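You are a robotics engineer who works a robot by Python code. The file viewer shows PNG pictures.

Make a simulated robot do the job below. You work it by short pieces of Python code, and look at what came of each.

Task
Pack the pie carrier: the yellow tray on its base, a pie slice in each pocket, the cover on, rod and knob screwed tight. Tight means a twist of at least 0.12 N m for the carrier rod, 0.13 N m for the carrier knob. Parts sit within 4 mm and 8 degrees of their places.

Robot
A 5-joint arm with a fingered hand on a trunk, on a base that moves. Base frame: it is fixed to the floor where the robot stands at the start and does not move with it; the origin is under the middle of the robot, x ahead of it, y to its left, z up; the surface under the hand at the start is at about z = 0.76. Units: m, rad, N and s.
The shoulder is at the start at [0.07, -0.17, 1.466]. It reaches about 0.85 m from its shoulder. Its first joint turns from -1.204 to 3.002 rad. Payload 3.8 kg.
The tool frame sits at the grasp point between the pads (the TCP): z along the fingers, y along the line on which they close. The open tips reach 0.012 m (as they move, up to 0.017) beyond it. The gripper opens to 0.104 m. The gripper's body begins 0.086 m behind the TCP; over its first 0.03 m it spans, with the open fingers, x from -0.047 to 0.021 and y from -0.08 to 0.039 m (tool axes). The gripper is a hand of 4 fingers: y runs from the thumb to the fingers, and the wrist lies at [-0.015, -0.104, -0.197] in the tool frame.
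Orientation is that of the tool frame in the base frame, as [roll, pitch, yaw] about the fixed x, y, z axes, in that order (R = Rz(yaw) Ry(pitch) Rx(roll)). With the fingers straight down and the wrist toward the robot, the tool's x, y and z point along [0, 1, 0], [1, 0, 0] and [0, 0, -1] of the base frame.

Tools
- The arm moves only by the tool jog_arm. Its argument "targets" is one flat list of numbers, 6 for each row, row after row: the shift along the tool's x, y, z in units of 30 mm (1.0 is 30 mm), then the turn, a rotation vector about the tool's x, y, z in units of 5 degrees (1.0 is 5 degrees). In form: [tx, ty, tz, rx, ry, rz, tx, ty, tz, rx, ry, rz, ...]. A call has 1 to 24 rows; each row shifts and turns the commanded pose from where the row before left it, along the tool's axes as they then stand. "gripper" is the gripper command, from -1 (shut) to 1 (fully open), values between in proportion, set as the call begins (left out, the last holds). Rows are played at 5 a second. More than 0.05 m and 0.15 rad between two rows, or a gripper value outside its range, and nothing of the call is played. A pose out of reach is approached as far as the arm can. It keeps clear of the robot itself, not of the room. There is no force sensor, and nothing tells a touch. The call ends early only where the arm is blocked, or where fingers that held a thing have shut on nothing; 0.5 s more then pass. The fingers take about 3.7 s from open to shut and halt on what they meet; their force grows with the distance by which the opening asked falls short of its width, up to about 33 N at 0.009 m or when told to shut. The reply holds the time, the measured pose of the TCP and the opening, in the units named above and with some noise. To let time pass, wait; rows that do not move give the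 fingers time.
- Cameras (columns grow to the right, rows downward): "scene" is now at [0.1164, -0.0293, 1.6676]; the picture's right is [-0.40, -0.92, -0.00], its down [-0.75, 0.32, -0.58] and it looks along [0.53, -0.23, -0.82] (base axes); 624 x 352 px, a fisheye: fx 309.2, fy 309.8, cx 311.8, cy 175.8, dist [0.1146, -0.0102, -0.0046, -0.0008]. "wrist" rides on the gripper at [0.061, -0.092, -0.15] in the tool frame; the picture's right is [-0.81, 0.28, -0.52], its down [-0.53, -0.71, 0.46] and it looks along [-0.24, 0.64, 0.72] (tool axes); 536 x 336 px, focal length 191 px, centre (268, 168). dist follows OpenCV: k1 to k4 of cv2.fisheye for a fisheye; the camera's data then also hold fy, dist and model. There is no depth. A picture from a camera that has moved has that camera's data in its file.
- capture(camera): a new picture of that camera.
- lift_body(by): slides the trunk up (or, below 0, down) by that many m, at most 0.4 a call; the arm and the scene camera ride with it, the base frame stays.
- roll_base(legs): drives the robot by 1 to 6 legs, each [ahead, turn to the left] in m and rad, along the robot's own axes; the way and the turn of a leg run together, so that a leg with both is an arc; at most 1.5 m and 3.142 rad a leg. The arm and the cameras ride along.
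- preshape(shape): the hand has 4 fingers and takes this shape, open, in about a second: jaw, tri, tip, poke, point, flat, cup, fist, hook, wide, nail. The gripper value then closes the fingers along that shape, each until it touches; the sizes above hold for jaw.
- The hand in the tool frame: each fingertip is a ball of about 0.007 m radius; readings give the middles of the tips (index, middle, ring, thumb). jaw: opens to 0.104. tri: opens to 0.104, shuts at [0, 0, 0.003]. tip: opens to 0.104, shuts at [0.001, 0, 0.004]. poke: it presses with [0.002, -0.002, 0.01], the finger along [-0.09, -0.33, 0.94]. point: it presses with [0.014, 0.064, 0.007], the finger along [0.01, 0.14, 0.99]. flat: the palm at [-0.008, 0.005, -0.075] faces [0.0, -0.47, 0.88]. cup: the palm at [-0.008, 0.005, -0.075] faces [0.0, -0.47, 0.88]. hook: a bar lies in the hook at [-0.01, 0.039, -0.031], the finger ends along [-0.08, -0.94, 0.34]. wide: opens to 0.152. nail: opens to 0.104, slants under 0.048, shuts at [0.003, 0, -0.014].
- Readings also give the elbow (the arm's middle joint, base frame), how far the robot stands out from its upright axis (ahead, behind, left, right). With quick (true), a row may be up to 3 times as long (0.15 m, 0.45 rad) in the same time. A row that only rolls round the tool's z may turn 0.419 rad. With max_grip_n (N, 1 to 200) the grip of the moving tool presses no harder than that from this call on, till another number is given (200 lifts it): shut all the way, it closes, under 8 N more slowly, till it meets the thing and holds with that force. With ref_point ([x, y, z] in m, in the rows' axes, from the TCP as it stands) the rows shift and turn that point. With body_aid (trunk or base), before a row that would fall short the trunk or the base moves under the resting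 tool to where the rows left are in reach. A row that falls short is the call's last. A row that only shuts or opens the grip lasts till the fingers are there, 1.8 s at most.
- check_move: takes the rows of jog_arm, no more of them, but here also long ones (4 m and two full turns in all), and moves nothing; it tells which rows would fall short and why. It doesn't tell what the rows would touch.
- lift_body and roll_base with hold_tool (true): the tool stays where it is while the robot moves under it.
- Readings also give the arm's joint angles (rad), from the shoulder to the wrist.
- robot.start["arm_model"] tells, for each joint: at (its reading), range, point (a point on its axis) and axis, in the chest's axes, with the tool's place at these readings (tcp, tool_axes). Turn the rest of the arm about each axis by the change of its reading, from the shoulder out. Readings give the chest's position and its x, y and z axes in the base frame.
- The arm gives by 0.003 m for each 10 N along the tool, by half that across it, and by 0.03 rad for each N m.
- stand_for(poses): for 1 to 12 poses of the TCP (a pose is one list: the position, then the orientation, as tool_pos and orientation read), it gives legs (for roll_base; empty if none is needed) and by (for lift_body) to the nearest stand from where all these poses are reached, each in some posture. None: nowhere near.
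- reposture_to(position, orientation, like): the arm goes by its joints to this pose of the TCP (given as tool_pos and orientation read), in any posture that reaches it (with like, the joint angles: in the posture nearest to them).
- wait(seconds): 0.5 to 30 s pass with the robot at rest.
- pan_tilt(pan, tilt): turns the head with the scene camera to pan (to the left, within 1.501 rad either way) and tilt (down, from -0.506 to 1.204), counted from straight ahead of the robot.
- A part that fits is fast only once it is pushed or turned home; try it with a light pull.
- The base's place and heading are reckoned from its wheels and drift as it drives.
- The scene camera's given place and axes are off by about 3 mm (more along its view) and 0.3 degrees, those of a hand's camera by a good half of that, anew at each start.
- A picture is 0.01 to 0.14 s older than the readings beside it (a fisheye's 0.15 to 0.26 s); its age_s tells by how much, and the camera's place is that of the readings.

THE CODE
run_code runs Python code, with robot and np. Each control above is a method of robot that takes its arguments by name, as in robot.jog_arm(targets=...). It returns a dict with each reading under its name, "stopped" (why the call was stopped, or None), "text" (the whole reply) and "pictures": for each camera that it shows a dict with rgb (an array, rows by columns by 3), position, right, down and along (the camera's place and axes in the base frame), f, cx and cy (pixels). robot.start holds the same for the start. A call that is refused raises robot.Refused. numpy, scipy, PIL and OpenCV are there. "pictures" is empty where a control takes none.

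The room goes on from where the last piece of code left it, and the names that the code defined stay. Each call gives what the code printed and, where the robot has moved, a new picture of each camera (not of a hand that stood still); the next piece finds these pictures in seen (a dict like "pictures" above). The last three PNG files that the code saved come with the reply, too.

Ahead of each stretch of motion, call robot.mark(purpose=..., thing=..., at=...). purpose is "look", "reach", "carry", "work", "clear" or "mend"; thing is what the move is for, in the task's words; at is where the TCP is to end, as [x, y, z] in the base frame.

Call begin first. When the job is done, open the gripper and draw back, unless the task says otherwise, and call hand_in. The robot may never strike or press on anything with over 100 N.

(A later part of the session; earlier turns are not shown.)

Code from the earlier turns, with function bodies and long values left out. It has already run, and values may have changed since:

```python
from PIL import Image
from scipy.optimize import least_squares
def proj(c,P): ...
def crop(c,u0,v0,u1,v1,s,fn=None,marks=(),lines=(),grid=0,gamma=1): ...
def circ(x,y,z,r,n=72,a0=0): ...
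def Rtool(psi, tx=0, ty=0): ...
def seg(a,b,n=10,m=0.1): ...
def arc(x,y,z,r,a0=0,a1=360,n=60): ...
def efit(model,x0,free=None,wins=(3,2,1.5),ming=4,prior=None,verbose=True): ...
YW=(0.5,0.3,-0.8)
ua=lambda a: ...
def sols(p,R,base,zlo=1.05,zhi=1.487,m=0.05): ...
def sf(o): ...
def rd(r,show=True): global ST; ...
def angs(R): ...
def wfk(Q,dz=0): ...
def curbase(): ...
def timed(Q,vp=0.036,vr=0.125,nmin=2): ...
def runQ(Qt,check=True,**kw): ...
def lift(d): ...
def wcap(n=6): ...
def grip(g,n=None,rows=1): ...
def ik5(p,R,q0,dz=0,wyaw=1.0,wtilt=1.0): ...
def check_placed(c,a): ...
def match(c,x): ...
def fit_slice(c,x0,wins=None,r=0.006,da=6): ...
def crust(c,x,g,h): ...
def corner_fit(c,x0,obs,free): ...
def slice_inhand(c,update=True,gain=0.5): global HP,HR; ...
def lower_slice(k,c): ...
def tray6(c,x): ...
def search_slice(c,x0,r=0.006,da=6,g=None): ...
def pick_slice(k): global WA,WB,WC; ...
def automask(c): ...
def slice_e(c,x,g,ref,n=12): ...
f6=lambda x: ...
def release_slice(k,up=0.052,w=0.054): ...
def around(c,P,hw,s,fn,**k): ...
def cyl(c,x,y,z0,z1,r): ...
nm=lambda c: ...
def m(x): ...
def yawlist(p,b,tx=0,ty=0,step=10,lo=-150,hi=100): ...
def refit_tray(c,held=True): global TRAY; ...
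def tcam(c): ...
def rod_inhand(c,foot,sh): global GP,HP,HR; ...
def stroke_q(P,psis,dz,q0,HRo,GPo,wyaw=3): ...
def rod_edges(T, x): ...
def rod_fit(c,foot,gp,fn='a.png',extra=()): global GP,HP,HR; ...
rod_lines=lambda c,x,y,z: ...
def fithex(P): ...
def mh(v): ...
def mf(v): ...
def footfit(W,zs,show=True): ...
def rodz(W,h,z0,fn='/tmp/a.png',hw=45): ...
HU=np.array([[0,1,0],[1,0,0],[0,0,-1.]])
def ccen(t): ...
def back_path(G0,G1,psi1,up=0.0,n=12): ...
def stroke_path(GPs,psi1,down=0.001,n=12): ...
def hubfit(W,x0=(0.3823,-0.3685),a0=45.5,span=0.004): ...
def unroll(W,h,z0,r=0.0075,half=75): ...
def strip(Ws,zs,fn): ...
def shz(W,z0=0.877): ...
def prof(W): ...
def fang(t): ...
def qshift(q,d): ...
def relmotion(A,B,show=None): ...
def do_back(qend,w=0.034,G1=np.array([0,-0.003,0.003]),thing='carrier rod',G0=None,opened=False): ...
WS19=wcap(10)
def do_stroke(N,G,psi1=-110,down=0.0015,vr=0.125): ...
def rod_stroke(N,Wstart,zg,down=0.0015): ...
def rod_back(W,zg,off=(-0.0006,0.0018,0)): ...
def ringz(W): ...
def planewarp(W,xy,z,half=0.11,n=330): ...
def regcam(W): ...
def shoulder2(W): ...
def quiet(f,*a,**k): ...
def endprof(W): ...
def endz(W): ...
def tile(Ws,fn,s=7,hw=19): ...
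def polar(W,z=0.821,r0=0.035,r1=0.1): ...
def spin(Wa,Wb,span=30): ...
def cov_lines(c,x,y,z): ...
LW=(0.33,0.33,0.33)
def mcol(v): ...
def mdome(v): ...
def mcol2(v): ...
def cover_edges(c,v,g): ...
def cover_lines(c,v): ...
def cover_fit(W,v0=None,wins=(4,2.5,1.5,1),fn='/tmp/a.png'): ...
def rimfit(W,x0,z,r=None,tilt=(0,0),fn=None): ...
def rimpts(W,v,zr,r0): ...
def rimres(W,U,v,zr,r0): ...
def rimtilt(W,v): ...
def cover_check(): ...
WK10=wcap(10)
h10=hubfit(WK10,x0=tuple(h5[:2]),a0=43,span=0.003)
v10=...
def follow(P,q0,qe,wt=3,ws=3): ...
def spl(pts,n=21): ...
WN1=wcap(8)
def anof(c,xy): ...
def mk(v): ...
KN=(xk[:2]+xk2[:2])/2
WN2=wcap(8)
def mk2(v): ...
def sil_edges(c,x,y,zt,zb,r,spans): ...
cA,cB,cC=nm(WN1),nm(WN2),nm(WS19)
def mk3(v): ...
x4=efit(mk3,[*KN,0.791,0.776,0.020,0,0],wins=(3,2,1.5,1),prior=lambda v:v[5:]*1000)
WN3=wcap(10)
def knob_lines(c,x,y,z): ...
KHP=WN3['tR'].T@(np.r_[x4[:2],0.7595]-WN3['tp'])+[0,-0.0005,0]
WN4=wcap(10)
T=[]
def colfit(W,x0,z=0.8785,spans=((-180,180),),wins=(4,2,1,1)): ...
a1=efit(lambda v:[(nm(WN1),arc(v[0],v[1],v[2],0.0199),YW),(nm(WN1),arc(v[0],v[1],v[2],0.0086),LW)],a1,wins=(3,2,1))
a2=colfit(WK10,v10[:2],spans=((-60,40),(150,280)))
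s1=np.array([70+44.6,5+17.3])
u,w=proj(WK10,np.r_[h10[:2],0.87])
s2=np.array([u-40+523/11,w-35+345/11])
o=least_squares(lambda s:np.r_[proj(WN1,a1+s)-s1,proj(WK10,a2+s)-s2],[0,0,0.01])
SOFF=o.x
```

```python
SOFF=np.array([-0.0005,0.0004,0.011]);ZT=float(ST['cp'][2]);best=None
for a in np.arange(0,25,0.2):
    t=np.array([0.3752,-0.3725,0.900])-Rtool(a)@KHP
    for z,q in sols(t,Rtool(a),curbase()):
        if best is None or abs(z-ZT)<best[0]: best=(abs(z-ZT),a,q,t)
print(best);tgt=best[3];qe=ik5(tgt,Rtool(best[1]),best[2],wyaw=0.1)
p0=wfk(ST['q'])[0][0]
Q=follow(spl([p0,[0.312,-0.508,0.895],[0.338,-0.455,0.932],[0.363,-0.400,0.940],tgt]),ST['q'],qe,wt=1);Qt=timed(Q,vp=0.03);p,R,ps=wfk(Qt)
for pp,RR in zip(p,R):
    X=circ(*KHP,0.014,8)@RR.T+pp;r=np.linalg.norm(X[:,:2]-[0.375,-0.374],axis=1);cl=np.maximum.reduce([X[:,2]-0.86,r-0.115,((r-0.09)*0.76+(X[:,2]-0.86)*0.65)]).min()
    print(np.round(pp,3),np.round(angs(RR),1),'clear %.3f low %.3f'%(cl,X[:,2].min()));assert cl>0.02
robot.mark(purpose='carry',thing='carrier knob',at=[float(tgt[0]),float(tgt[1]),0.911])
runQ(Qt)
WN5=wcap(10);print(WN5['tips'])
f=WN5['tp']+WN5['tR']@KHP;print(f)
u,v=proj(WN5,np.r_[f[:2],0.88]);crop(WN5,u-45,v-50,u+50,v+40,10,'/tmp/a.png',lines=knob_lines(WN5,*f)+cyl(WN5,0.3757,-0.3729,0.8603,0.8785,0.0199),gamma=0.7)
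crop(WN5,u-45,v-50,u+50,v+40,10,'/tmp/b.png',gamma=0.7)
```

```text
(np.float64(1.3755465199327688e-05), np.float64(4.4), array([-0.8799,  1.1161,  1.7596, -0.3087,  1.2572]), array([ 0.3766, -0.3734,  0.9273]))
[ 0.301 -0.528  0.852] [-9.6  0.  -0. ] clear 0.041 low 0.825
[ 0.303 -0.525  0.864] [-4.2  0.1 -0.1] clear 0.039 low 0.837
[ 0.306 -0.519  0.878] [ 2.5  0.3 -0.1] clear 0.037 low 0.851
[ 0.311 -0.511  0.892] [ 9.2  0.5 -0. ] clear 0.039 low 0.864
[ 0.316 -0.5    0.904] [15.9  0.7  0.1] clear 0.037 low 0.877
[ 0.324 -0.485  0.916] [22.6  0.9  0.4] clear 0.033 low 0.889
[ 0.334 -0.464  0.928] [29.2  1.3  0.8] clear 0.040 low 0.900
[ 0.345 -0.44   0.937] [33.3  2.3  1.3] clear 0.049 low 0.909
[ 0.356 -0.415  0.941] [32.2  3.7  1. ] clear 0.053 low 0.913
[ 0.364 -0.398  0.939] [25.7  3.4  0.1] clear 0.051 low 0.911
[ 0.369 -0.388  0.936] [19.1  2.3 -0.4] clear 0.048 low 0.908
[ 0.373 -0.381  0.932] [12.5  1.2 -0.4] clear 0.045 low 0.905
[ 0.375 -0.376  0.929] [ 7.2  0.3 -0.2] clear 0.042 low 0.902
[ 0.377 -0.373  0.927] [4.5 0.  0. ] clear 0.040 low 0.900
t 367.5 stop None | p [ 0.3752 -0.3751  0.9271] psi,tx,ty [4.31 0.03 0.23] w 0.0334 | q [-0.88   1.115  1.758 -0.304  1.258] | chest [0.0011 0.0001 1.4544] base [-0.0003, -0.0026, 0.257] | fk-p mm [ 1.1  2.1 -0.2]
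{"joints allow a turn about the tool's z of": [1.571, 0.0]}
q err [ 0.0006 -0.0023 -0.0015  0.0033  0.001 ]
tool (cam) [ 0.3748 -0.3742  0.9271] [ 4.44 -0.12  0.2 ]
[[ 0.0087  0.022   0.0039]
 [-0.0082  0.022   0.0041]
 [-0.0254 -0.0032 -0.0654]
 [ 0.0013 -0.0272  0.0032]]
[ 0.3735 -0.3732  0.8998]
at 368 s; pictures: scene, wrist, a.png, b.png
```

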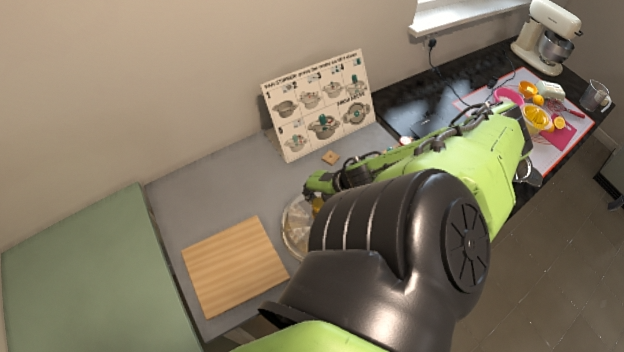

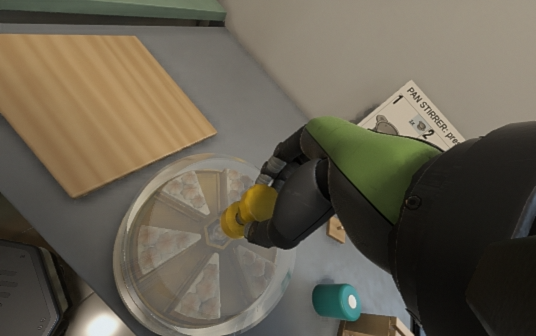

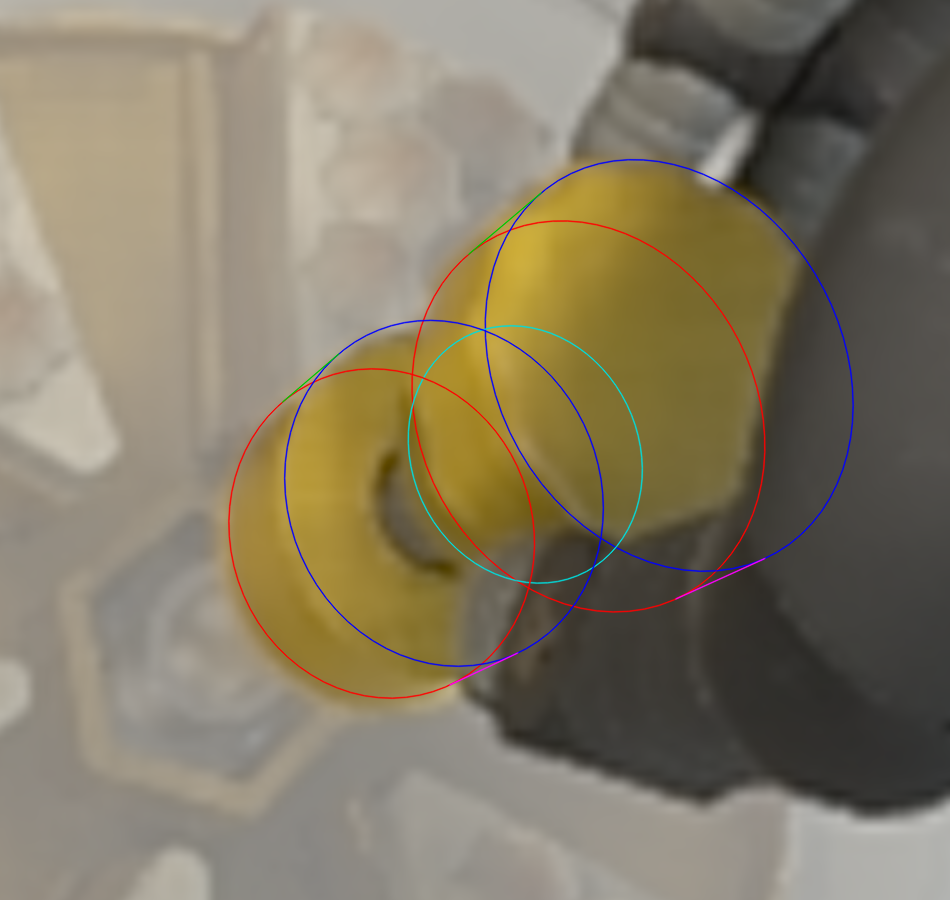

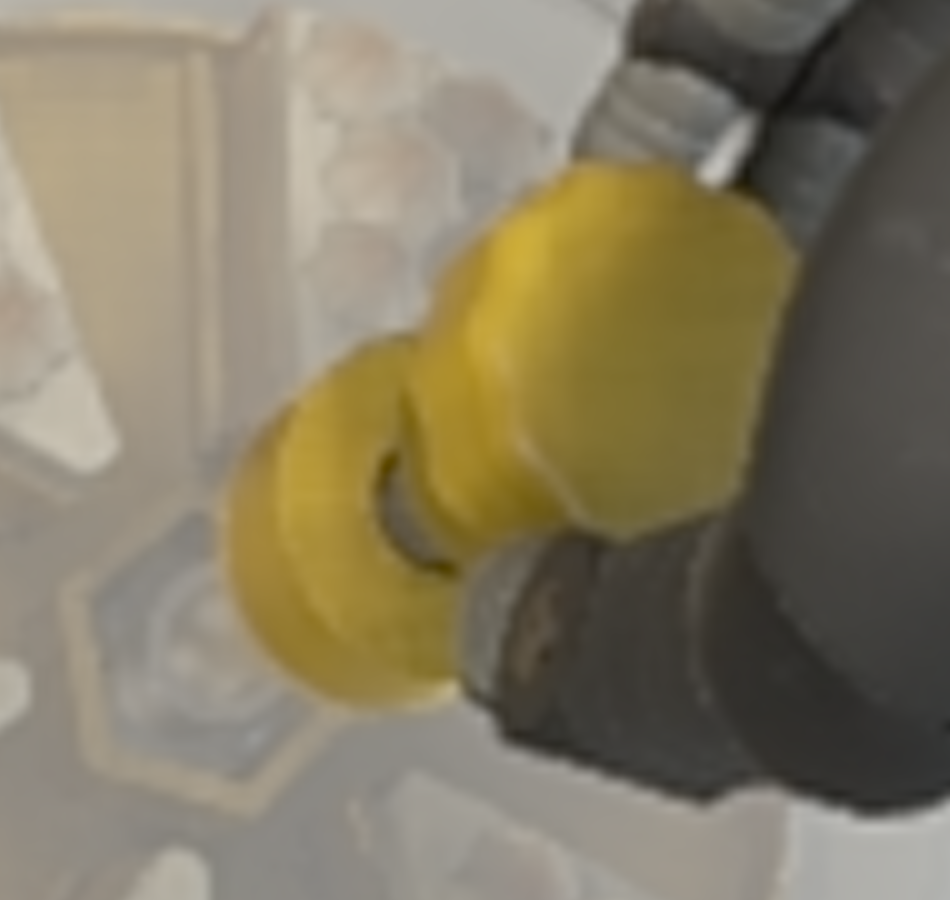

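```python
def collar_under(W,x0=(0.3745,-0.3729),hole=True,wins=(3,2,1,1)):
    c=nm(W);an=anof(c,np.array(x0))
    def m(v):
        E=[(c,arc(v[0],v[1],0.8785-0.0188,0.0199,an-75,an+60,30),YW),(c,seg([*(v[:2]+0.0199*ua(an-80)),0.862],[*(v[:2]+0.0199*ua(an-80)),0.877],8),YW)]
        if hole: E+=[(c,arc(v[0],v[1],0.8785,0.0087,an-70,an+50,24),LW)]
        return E
    return efit(m,list(x0),wins=wins)
k5=collar_under(WN5);h=hubfit(WN5,x0=(0.3745,-0.3729),a0=43,span=0.003);WN5['h']=h
kk=collar_under(WK10,tuple(a2[:2]));print('bias',(kk-a2[:2])*1e3)
f=WN5['tp']+WN5['tR']@KHP;print('stud - foot mm',(k5+SOFF[:2]-f[:2])*1e3,'hub - foot',(h[:2]-f[:2])*1e3)
def knob_shift(W,A=None):
    A=WN3 if A is None else A
    u,v=proj(WN2,np.r_[x4[:2],0.782]);a,b=[crop(X,u-32,v-32,u+32.02,v+32.02,7.5)[:480,:480].astype(np.float32) for X in (A,W)]
    ya,yb=[(x[...,0]-x[...,2])/(x.mean(2)+10) for x in (a,b)];o=np.stack([ya,yb,yb],-1);Image.fromarray(np.clip(o*200,0,255).astype(np.uint8)).resize((900,900)).save('/tmp/c.png')
knob_shift(WN5)
```

```text
fit [ 0.374  -0.3731] n 61 med|r| 0.10
fit [ 0.3742 -0.3728 43.0777] n 64 med|r| 0.10
fit [ 0.3762 -0.374 ] n 62 med|r| 0.09
bias [-0.4755 -0.2381]
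stud - foot mm [0.037  0.5678] hub - foot [0.7498 0.4723]
at 368 s; pictures: c.png
```

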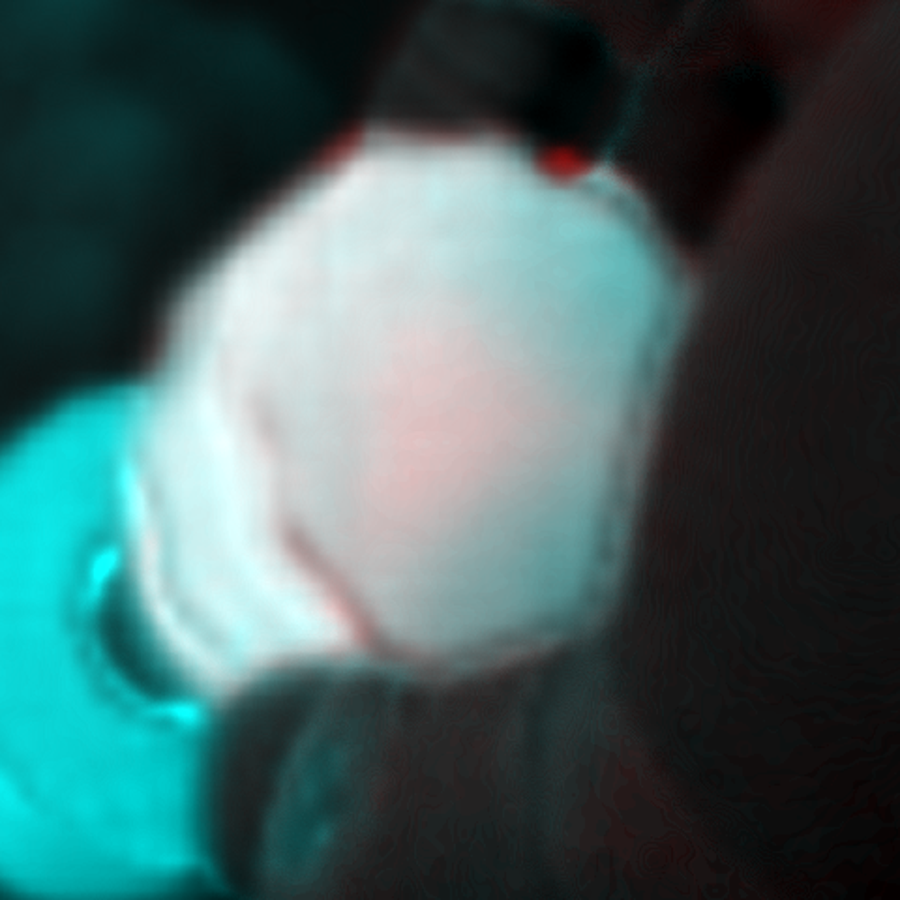

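```python
robot.mark(purpose='carry',thing='carrier knob',at=[0.3752,-0.3742,0.9125])
lift(-0.0145)
def knob_view(prev=None):
    W=wcap(10);print(W['tips']);f=W['tp']+W['tR']@KHP
    k=collar_under(W,tuple(k5),hole=False);W['k']=k;h=hubfit(W,x0=tuple(k),a0=43,span=0.002);W['h']=h
    print('foot',np.round(f,4),'collar - foot mm',(k-f[:2])*1e3)
    if prev is not None: relmotion(prev,W)
    u,v=proj(W,np.r_[f[:2],0.885]);crop(W,u-45,v-45,u+50,v+40,10,'/tmp/a.png',lines=knob_lines(W,*f)+cyl(W,*k,0.8603,0.8785,0.0199),gamma=0.7)
    crop(W,u-45,v-45,u+50,v+40,10,'/tmp/b.png',gamma=0.7);return W
WN6=knob_view(WN5)
```

```text
t 368.4 stop None | p [ 0.3768 -0.3751  0.9137] psi,tx,ty [4.31 0.03 0.11] w 0.0334 | q [-0.88   1.117  1.758 -0.305  1.258] | chest [0.0009 0.0007 1.44  ] base [-0.0003, -0.0026, 0.257] | fk-p mm [-0.2  2.3 -0.8]
tool (cam) [ 0.3762 -0.3736  0.9121] [ 4.53 -0.19  0.2 ]
[[ 0.0087  0.022   0.0039]
 [-0.0082  0.022   0.0041]
 [-0.0254 -0.0032 -0.0654]
 [ 0.0006 -0.0282  0.0024]]
fit [ 0.3747 -0.3727] n 38 med|r| 0.11
fit [ 0.375  -0.3721 43.7041] n 70 med|r| 0.10
foot [ 0.3749 -0.3726  0.8848] collar - foot mm [-0.1928 -0.1108]
n 174 rot deg [-0.671 -0.382  0.05 ] tcp shift mm [ -0.09   1.3  -13.66] med 0.534
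at 368 s; pictures: scene, wrist, a.png, b.png
```

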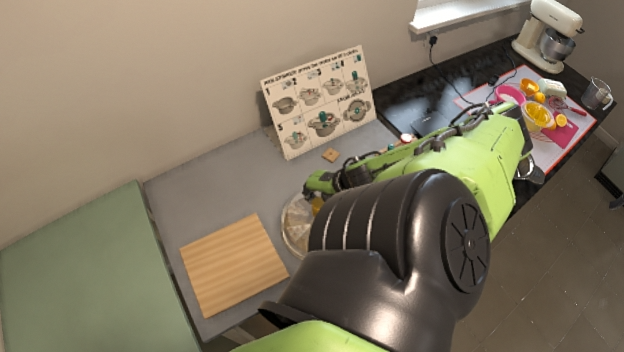

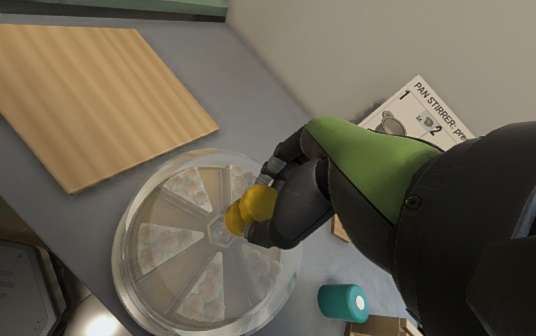

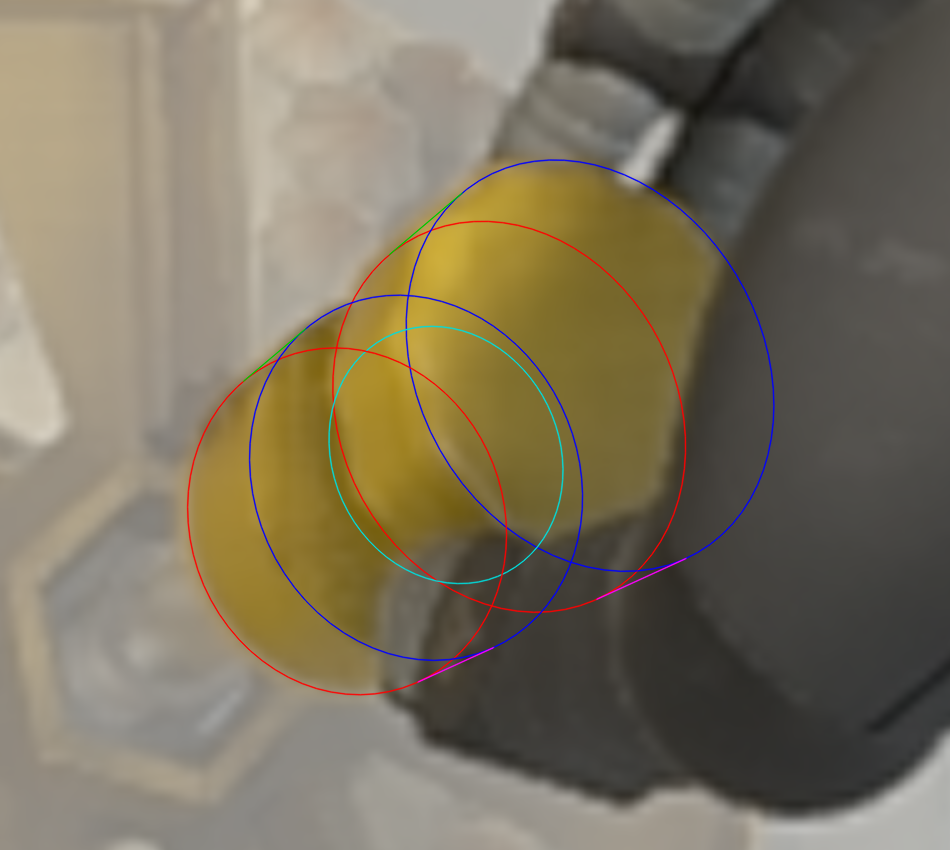

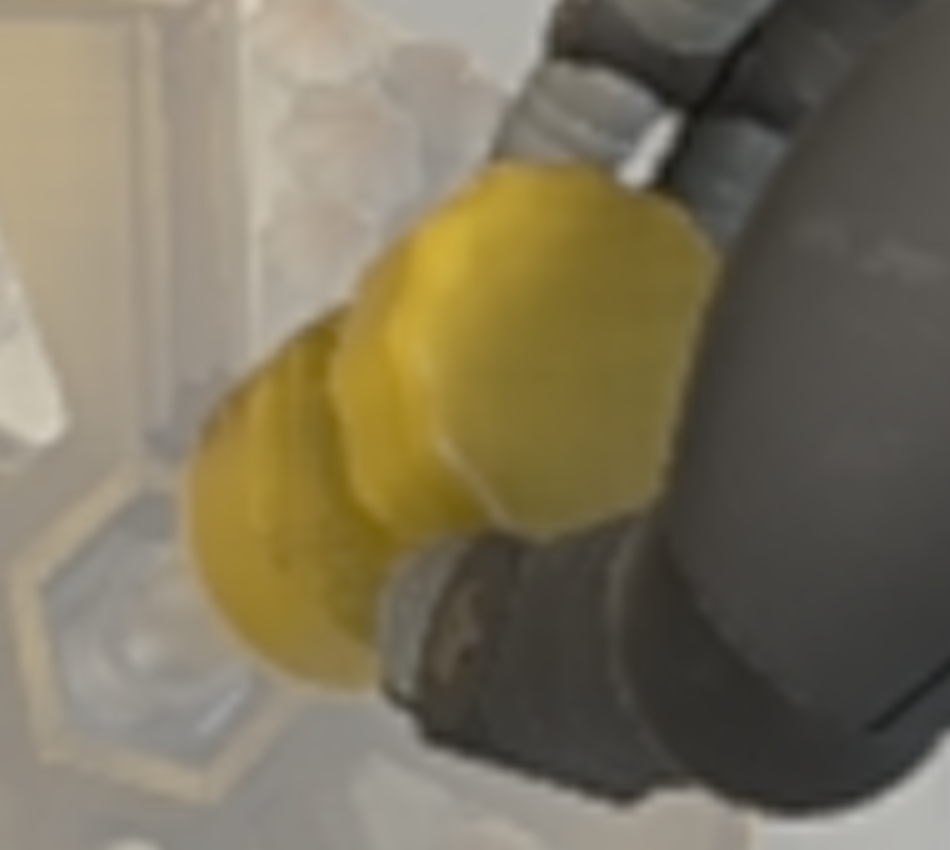

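```python
robot.mark(purpose='carry',thing='carrier knob',at=[0.376,-0.374,0.909])
lift(-0.0035)
WN7=knob_view(WN6);knob_shift(WN7,WN6)
```

```text
t 369.1 stop None | p [ 0.3751 -0.374   0.9099] psi,tx,ty [ 4.42 -0.09  0.11] w 0.0336 | q [-0.878  1.114  1.756 -0.302  1.255] | chest [-0.0004  0.0003  1.437 ] base [-0.0003, -0.0026, 0.257] | fk-p mm [ 0.6  0.7 -0. ]
tool (cam) [ 0.375  -0.3731  0.9093] [ 4.45 -0.14  0.14]
[[ 0.0087  0.022   0.0039]
 [-0.0082  0.022   0.0041]
 [-0.0254 -0.0032 -0.0654]
 [ 0.0006 -0.0282  0.0024]]
fit [ 0.3737 -0.3729] n 38 med|r| 0.18
fit [ 0.3737 -0.3723 42.69  ] n 65 med|r| 0.10
foot [ 0.3737 -0.3722  0.882 ] collar - foot mm [ 0.066  -0.6712]
n 176 rot deg [-0.037 -0.114  0.04 ] tcp shift mm [-0.6   0.72 -1.6 ] med 0.15
at 369 s; pictures: scene, wrist, a.png, b.png, c.png
```

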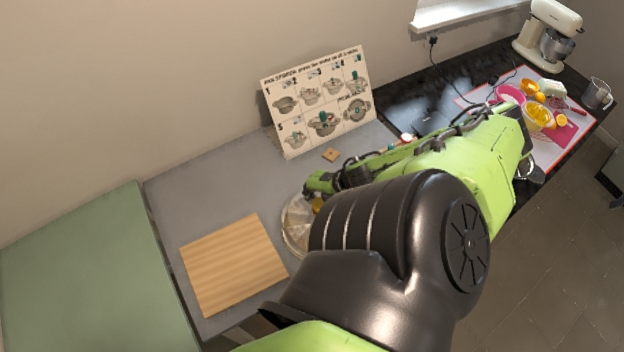

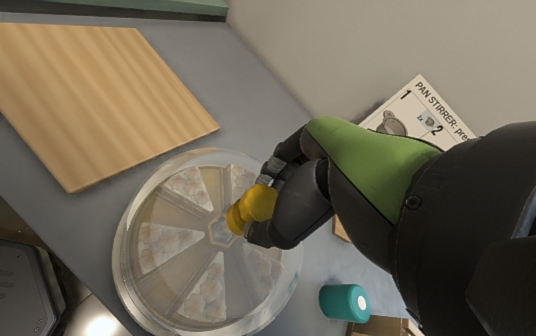

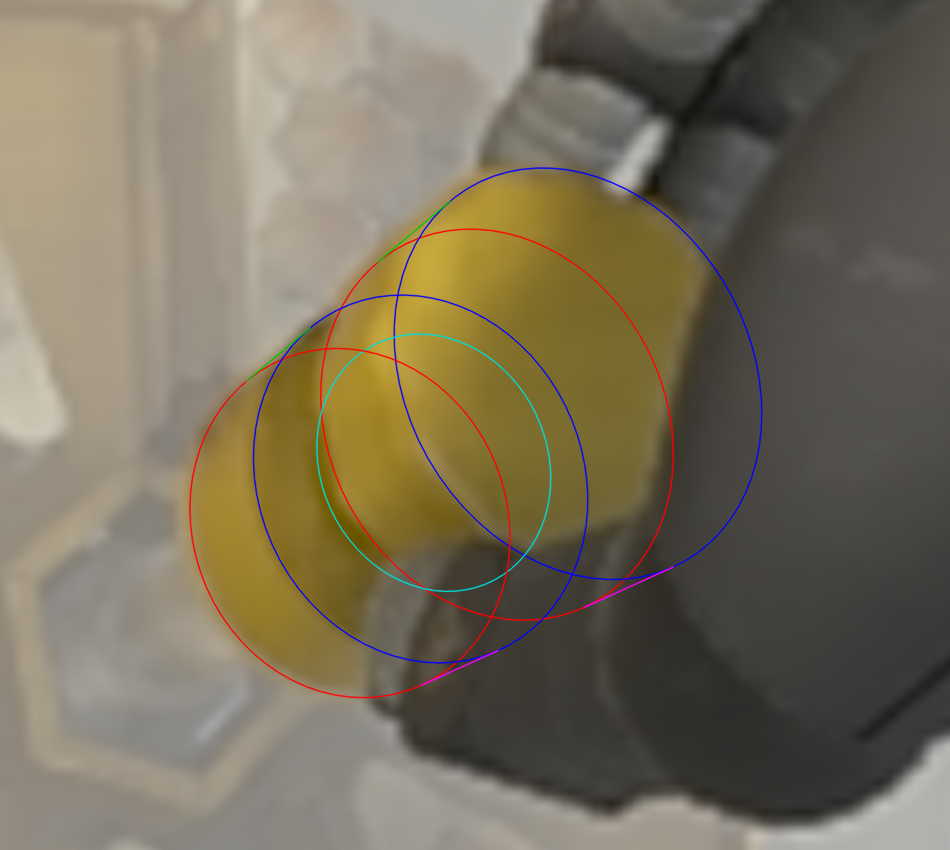

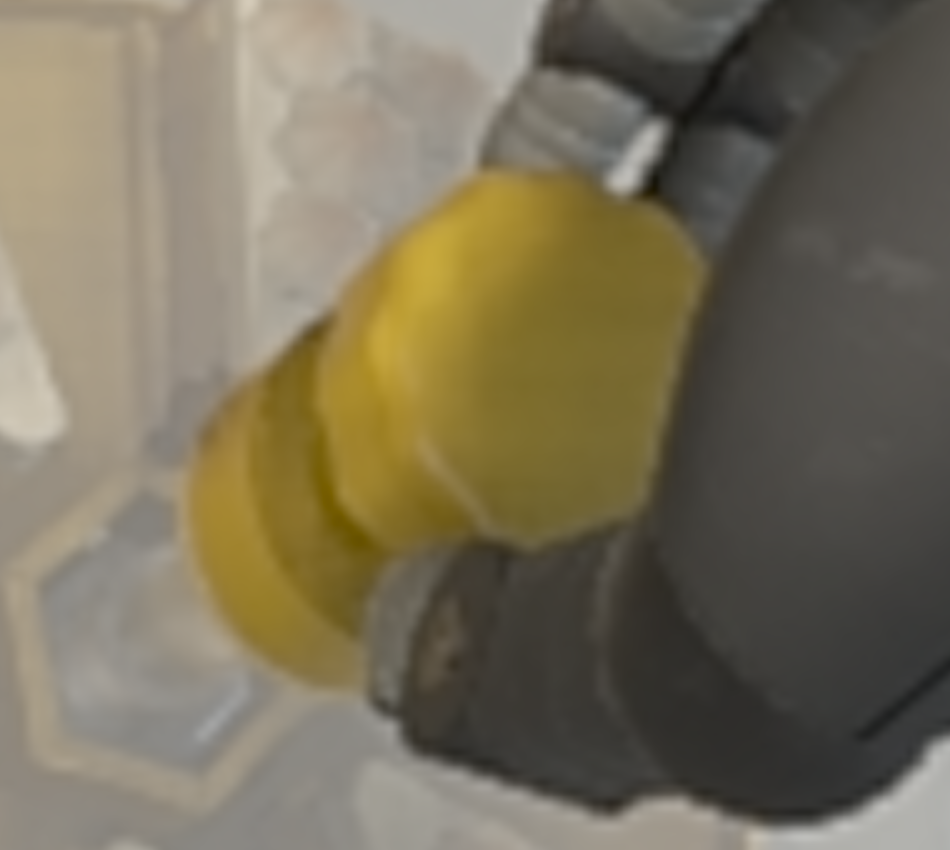

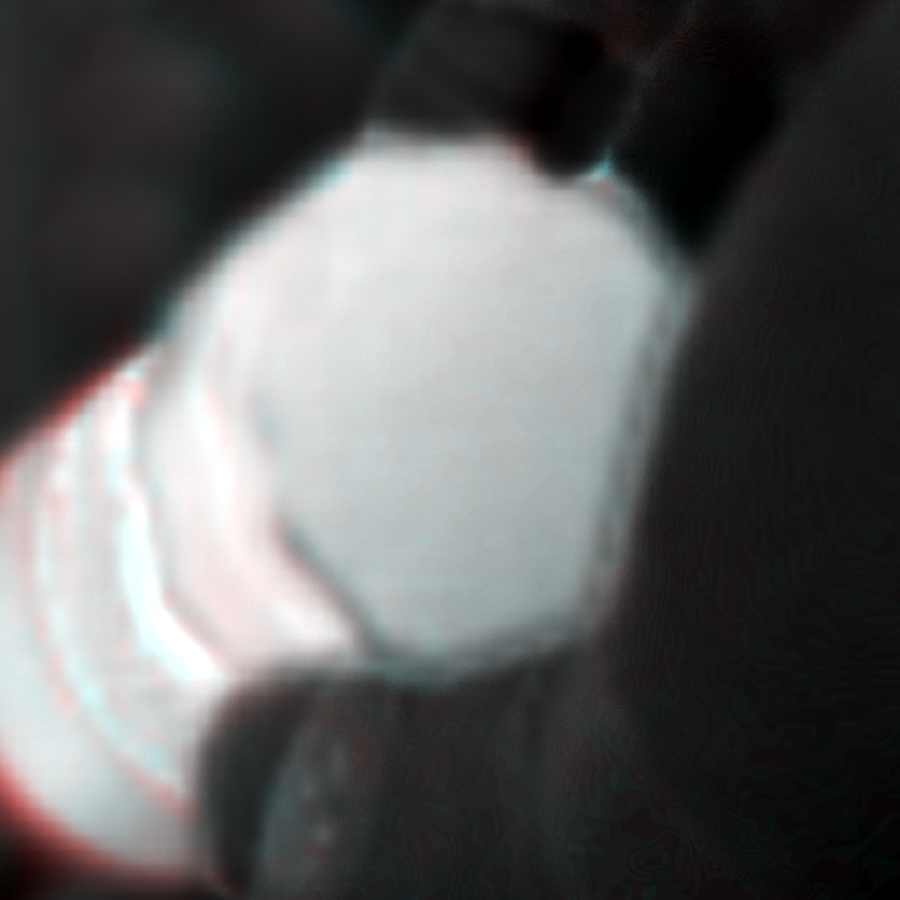

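```python
GK=np.array([0.0003,-0.0024,0.003])
Q,P=stroke_path(GK,-110,0.002);print(P);PK=P.copy();Qt=timed(Q);p,R,_=wfk(Qt)
print(np.round([angs(r)[1:] for r in R],1).T)
robot.mark(purpose='work',thing='carrier knob',at=[float(x) for x in p[-1]])
runQ(Qt)
WN8=knob_view();knob_shift(WN8,WN7);print(fang(WN8['tips']),ccen(WN8['tips']))
```

```text
[ 0.3733 -0.3732  0.9069]
[[ 0.1  0.4  0.6  0.6  0.6  0.5  0.4  0.3  0.3  0.2  0.1 -0.1 -0.4 -0.8 -1.4 -2.2 -3.  -3.4]
 [ 0.1  0.1  0.  -0.  -0.  -0.  -0.  -0.  -0.  -0.  -0.   0.   0.   0.1  0.3  0.5  0.8  1. ]]
t 373.2 stop None | p [ 0.3726 -0.3742  0.9076] psi,tx,ty [-110.06   -3.18    1.21] w 0.0345 | q [-0.222  0.581  1.709 -1.888  2.196] | chest [-0.0008  0.0002  1.437 ] base [-0.0003, -0.0026, 0.257] | fk-p mm [-0.4  0.6  1. ]
{"joints allow a turn about the tool's z of": [0.0, 0.0]}
q err [-0.0002 -0.0019  0.005  -0.0021  0.003 ]
tool (cam) [ 0.3721 -0.3757  0.9086] [-109.91   -3.29    1.12]
[[ 0.0079  0.0229  0.0035]
 [-0.0084  0.0216  0.0046]
 [-0.0254 -0.0032 -0.0654]
 [ 0.0024 -0.0259  0.0022]]
fit [ 0.3743 -0.3764] n 38 med|r| 0.10
fit [ 0.3741 -0.3762 43.7211] n 53 med|r| 0.12
foot [ 0.3734 -0.3764  0.8813] collar - foot mm [0.8503 0.0104]
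(array([ 75.3, 113.8, -88.2]), np.float64(33.6)) (array([ 0.0016, -0.0011]), np.float64(0.024811212645494875))
at 373 s; pictures: scene, wrist, a.png, b.png, c.png
```

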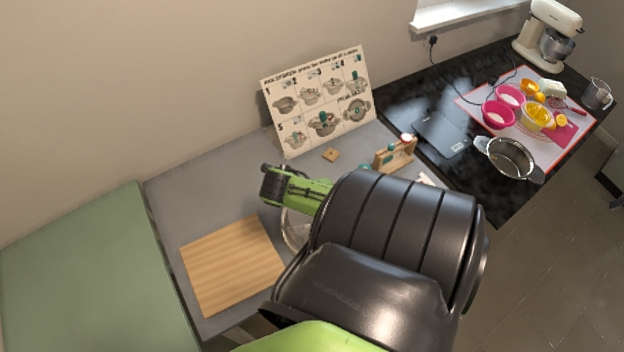

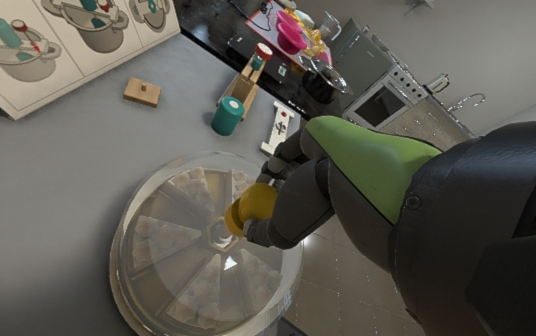

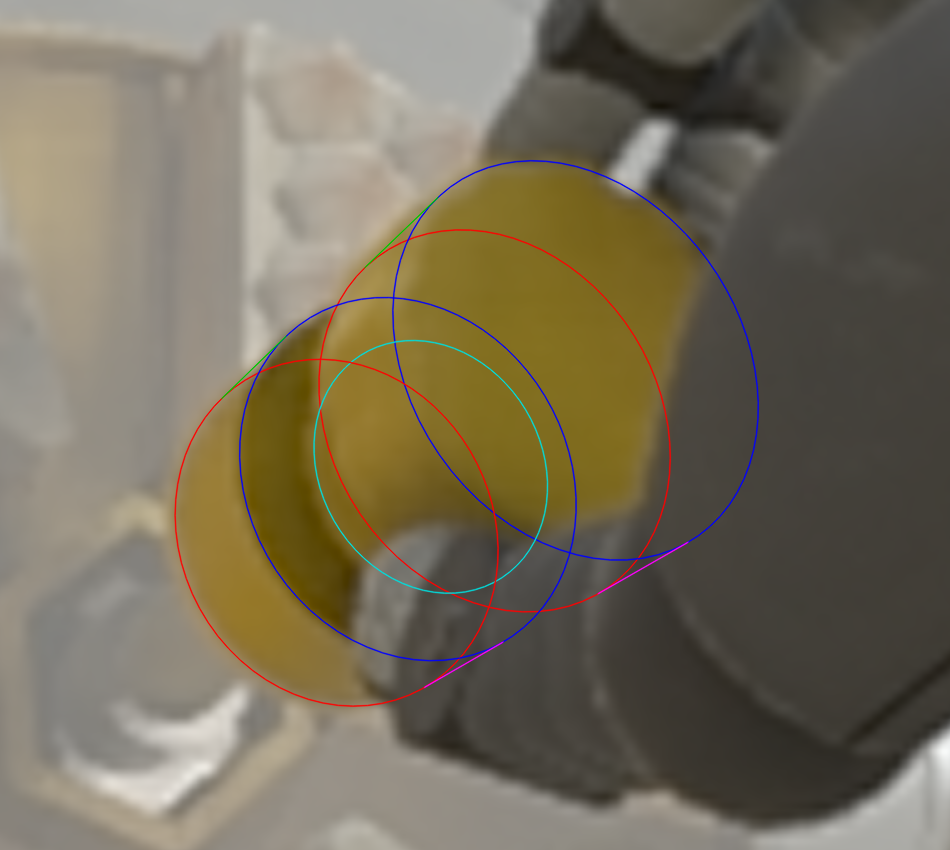

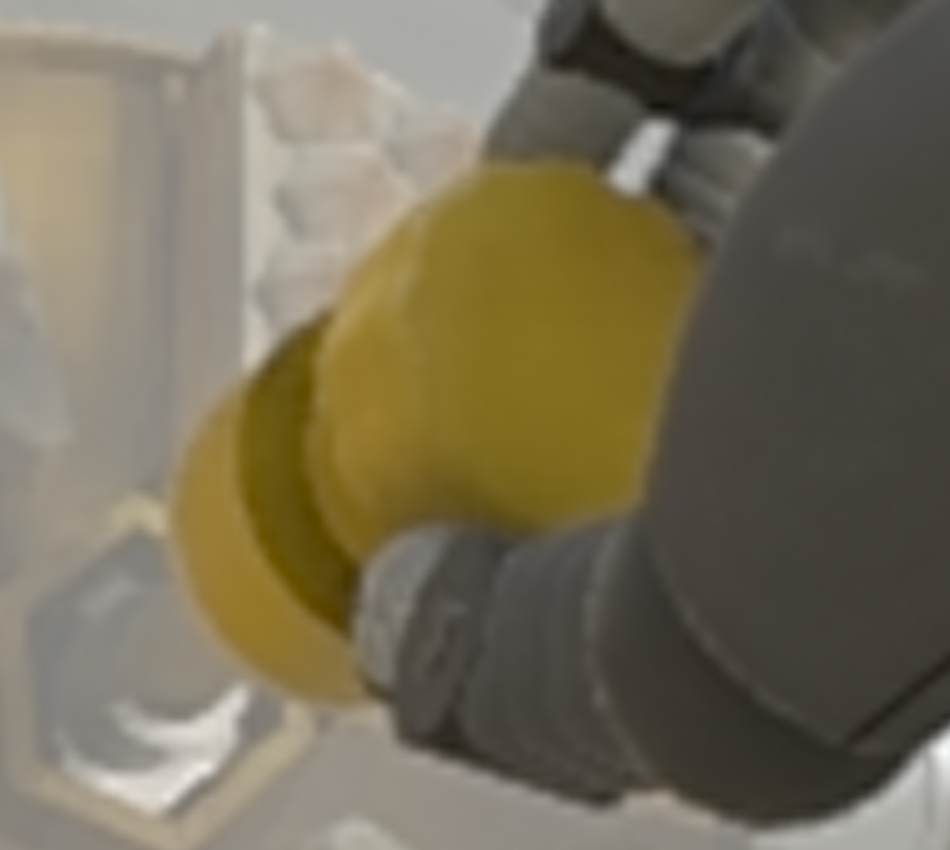

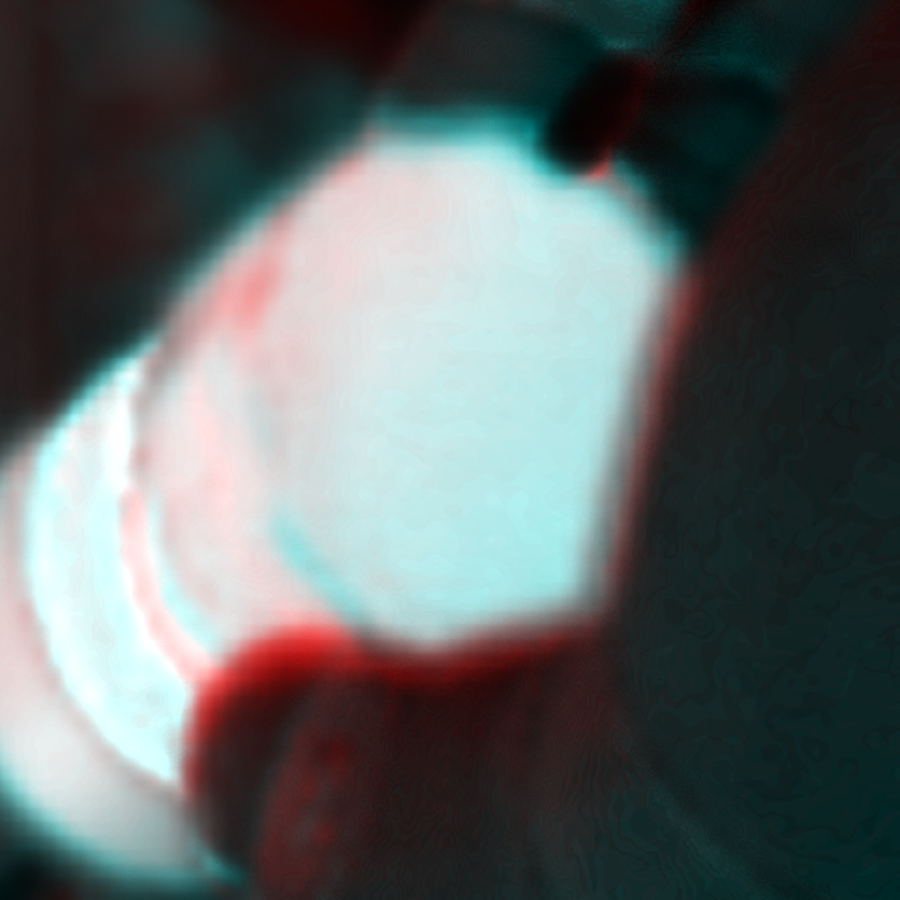

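```python
def knobz(W,k,z0,spans=(('t',190,275),('b',-75,-45))):
    c=nm(W);return efit(lambda v:sil_edges(c,k[0],k[1],v[0]+0.0312,v[0]+0.0151,0.020,[s for s in spans if s[0]=='t']),[z0],wins=(3,2,1.5),verbose=False)[0]
def knob_state(z0,save=True):
    W=wcap(10);f=W['tp']+W['tR']@KHP
    k=quiet(collar_under,W,tuple(f[:2]),hole=False,wins=(5,3,2,1,1));W['k']=k;h=quiet(hubfit,W,x0=tuple(k),a0=43,span=0.002);W['h']=h
    z=knobz(W,k,z0);W['z']=z;g=W['tR'].T@(np.r_[k,W['tp'][2]-0.003]-W['tp']);W['g']=g
    print('collar',np.round(k,4),'hub',np.round(h,4),'knob foot z',round(z,4),'axis in tool mm',np.round(g*1e3,1),'tips',W['tips'][[0,1,3]].round(4).tolist())
    if save:
        u,v=proj(W,np.r_[k,0.885]);crop(W,u-45,v-45,u+50,v+40,10,'/tmp/a.png',lines=knob_lines(W,*k,z)+cyl(W,*k,0.8603,0.8785,0.0199),gamma=0.7)
    return W
def knob_back(zt,psi1=14,w=0.058,dxy=(0,0)):
    qend=stroke_q(np.r_[PK[:2]+ST['cp'][:2]-[-0.0004,0.0003]+dxy,zt],[psi1],0,np.array([-0.88,1.11,1.72,-0.16,1.1]),HU,GK)[0][0]
    return do_back(qend,w=w,G0=GK,G1=GK,thing='carrier knob')
knob_back(0.9052)
WN9=knob_state(0.881)
u,v=proj(WN9,np.r_[WN9['k'],0.885]);crop(WN9,u-45,v-45,u+50,v+40,10,'/tmp/b.png',gamma=0.7)
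```

```text
dev [0.4 1.7 0.2]
t 378.1 stop None | p [ 0.3745 -0.3763  0.9069] psi,tx,ty [13.85 -1.7  -1.09] w 0.0578 | q [-0.883  1.114  1.7   -0.157  1.115] | chest [ 0.0003 -0.001   1.4372] base [-0.0003, -0.0026, 0.257] | fk-p mm [ 0.1 -0.  -0.1]
{"joints allow a turn about the tool's z of": [0.0, 0.0]}
q err [-0.0011 -0.0021 -0.0012 -0.0083 -0.0045]
tool (cam) [ 0.3754 -0.376   0.9086] [13.82 -1.87 -1.03]
collar [ 0.376  -0.3736] hub [ 0.3763 -0.3731 42.7402] knob foot z 0.8821 axis in tool mm [2.3 1.1 3. ] tips [[0.0086, 0.0354, 0.0039], [-0.0082, 0.0362, 0.0047], [0.0002, -0.037, 0.0031]]
at 378 s; pictures: scene, wrist, a.png, b.png
```

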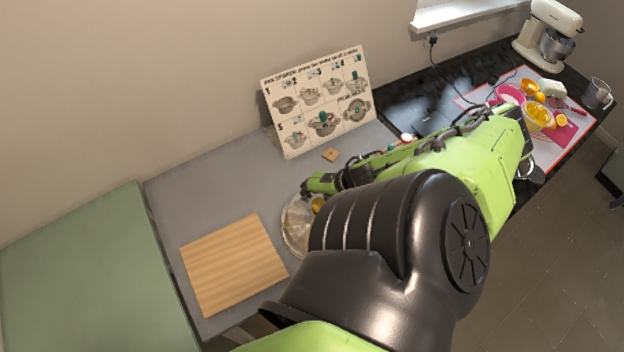

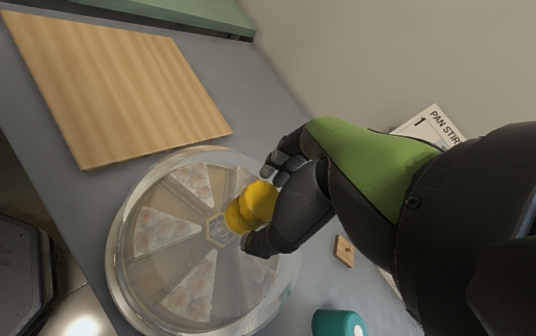

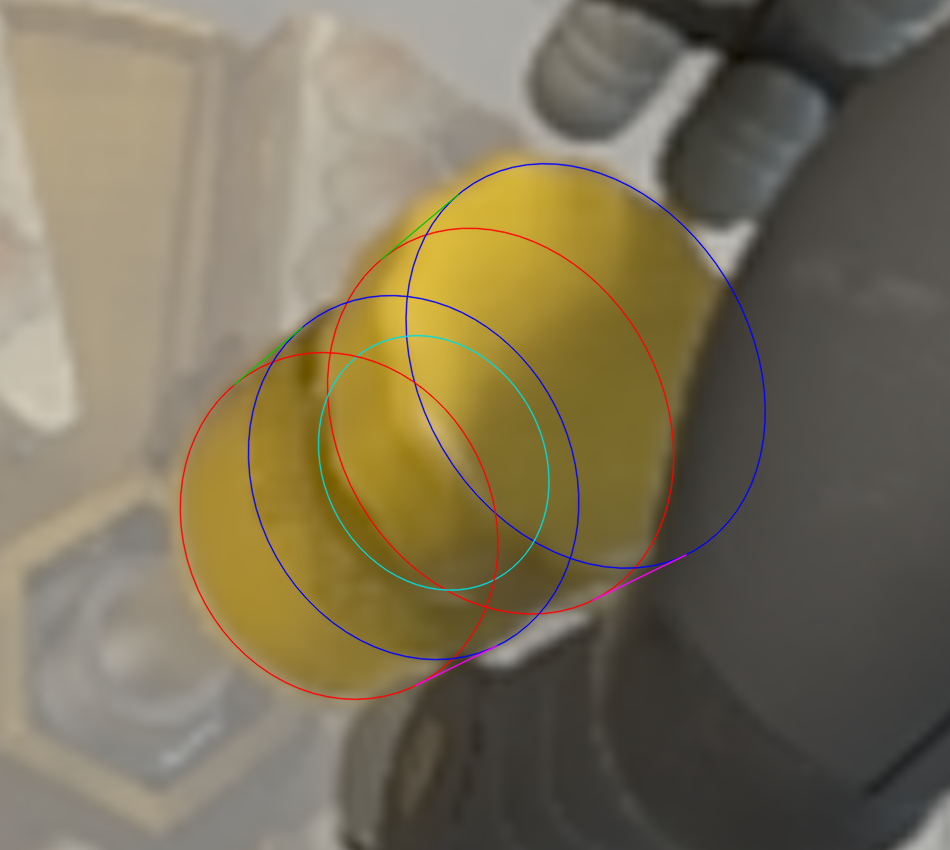

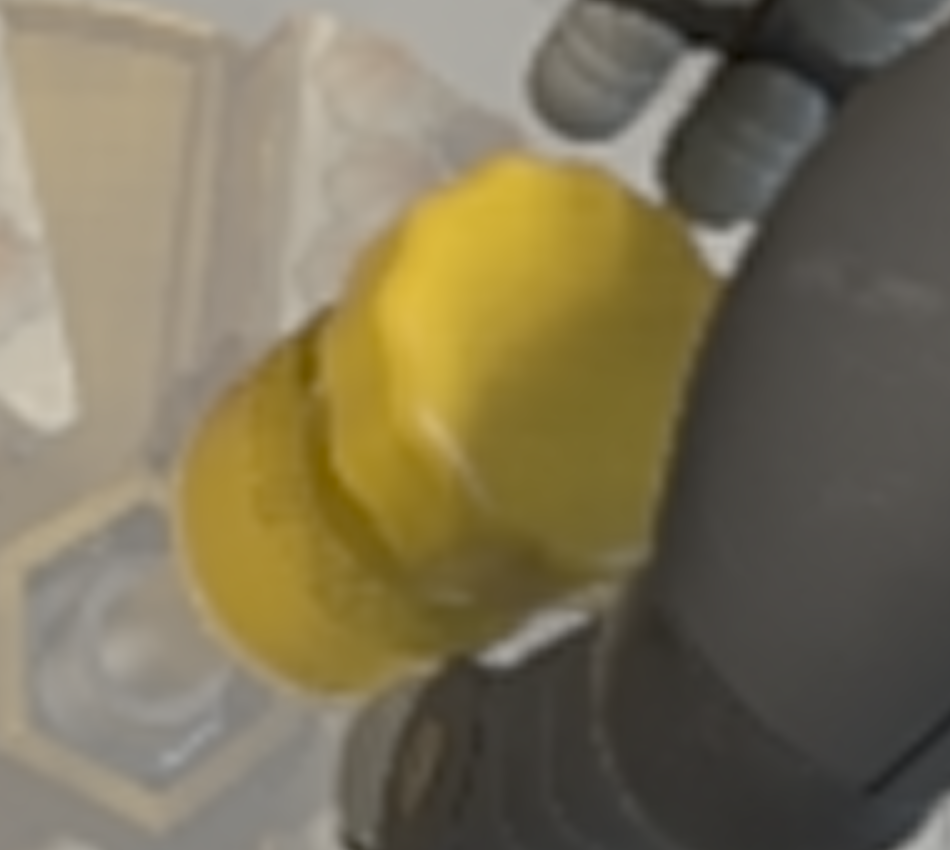

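```python
KS=[];KE=[]
def knob_stroke(Ws,N=14,psi1=-110,down=0.001):
    robot.mark(purpose='work',thing='carrier knob',at=[float(x) for x in ST['p']])
    quiet(grip,-1,N);t0=np.array(ST['fingertips']);c_,r_=ccen(t0);G=np.r_[Ws['g'][:2]-[0.0005,0.0012],0.003]
    print('grip centre',np.round(c_*1e3,1),round(r_*1e3,1),'G',np.round(G*1e3,1))
    if not 0.022<r_<0.029: print('odd grip');return None
    Q,P=stroke_path(G,psi1,down);Qt=timed(Q,vr=0.135);p,R,_=wfk(Qt)
    robot.mark(purpose='work',thing='carrier knob',at=[float(x) for x in p[-1]])
    if not runQ(Qt): return None
    W=knob_state(Ws['z']);t1=W['tips']
    ax=lambda t:np.degrees(np.arctan2(*((t[0]+t[1])/2-t[3])[[1,0]]))
    W['lag']=ax(t1)-ax(t0);W['t0']=t0;W['spin']=spin(WN8,W);print('finger lag',round(W['lag'],1),'spin',W['spin']);KE.append(W);return W
DXY=np.array([0.0013,0.0014]);WSt=WN9;KS.append(WN9)
def cycles(n,N=14):
    global WSt,DXY
    for i in range(n):
        We=knob_stroke(WSt,N)
        if We is None or abs(We['lag'])>9 or abs(We['spin'][0])>1.5: print('STOP');return
        quiet(knob_back,min(WSt['z'],0.882)-0.0004+0.0235,psi1=18,dxy=DXY)
        WSt=knob_state(WSt['z']);KS.append(WSt);e=WSt['g'][:2]-[0.0008,-0.0012];DXY=DXY+0.4*(WSt['tR']@np.r_[e,0])[:2]
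        if np.linalg.norm(e)>0.004: print('off centre');return
cycles(2)
```

```text
grip centre [ 3.2 -1.2] 26.1 G [ 1.8 -0.1  3. ]
t 384.1 stop None | p [ 0.3723 -0.3722  0.9066] psi,tx,ty [-109.81   -3.01    0.75] w 0.0349 | q [-0.22   0.574  1.705 -1.887  2.19 ] | chest [-0.0002 -0.0006  1.4367] base [-0.0003, -0.0026, 0.257] | fk-p mm [-0.7  0.9 -1.1]
{"joints allow a turn about the tool's z of": [0.0, 0.0]}
q err [ 0.0013 -0.0033  0.0032 -0.0057 -0.0031]
tool (cam) [ 0.3711 -0.3728  0.9062] [-109.87   -3.03    0.66]
collar [ 0.3742 -0.3754] hub [ 0.3741 -0.375  41.7997] knob foot z 0.881 axis in tool mm [3.7 1.2 3.1] tips [[0.0094, 0.0245, 0.0042], [-0.0087, 0.0226, 0.0043], [-0.0002, -0.0251, 0.0025]]
finger lag -1.2 spin (0.25, np.float64(0.971))
tool (cam) [ 0.3792 -0.3731  0.9089] [18.26 -3.26 -1.34]
collar [ 0.3756 -0.3728] hub [ 0.3762 -0.3722 43.4255] knob foot z 0.8812 axis in tool mm [ 1.5 -3.5  2.8] tips [[0.0088, 0.0353, 0.0039], [-0.0078, 0.0355, 0.0037], [-0.0004, -0.0364, 0.0025]]
grip centre [-0.1 -5. ] 25.2 G [ 1.  -4.7  3. ]
t 396.4 stop None | p [ 0.3717 -0.3769  0.9086] psi,tx,ty [-110.02   -3.64    1.21] w 0.0289 | q [-0.23   0.586  1.712 -1.885  2.201] | chest [ 0.001  -0.0004  1.4361] base [-0.0003, -0.0026, 0.257] | fk-p mm [ 0.1  0.4 -1.2]
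{"joints allow a turn about the tool's z of": [0.0, 0.0]}
q err [-0.001  -0.0006  0.0052 -0.0011  0.0036]
tool (cam) [ 0.3703 -0.3795  0.9094] [-110.01   -3.86    1.23]
collar [ 0.3744 -0.377 ] hub [ 0.374  -0.3768 42.2363] knob foot z 0.8803 axis in tool mm [ 2.9 -3.9  2.8] tips [[0.0095, 0.017, 0.0045], [-0.0084, 0.0178, 0.0036], [-0.0024, -0.03, 0.0031]]
finger lag -5.8 spin (0.0, np.float64(0.933))
tool (cam) [ 0.3768 -0.3732  0.9088] [17.81 -2.79 -1.34]
collar [ 0.3743 -0.372 ] hub [ 0.3747 -0.3714 42.4834] knob foot z 0.8801 axis in tool mm [ 2.  -2.2  2.9] tips [[0.0095, 0.0358, 0.0044], [-0.0093, 0.036, 0.0046], [0.0012, -0.0372, 0.0027]]
at 402 s; pictures: scene, wrist, a.png
```

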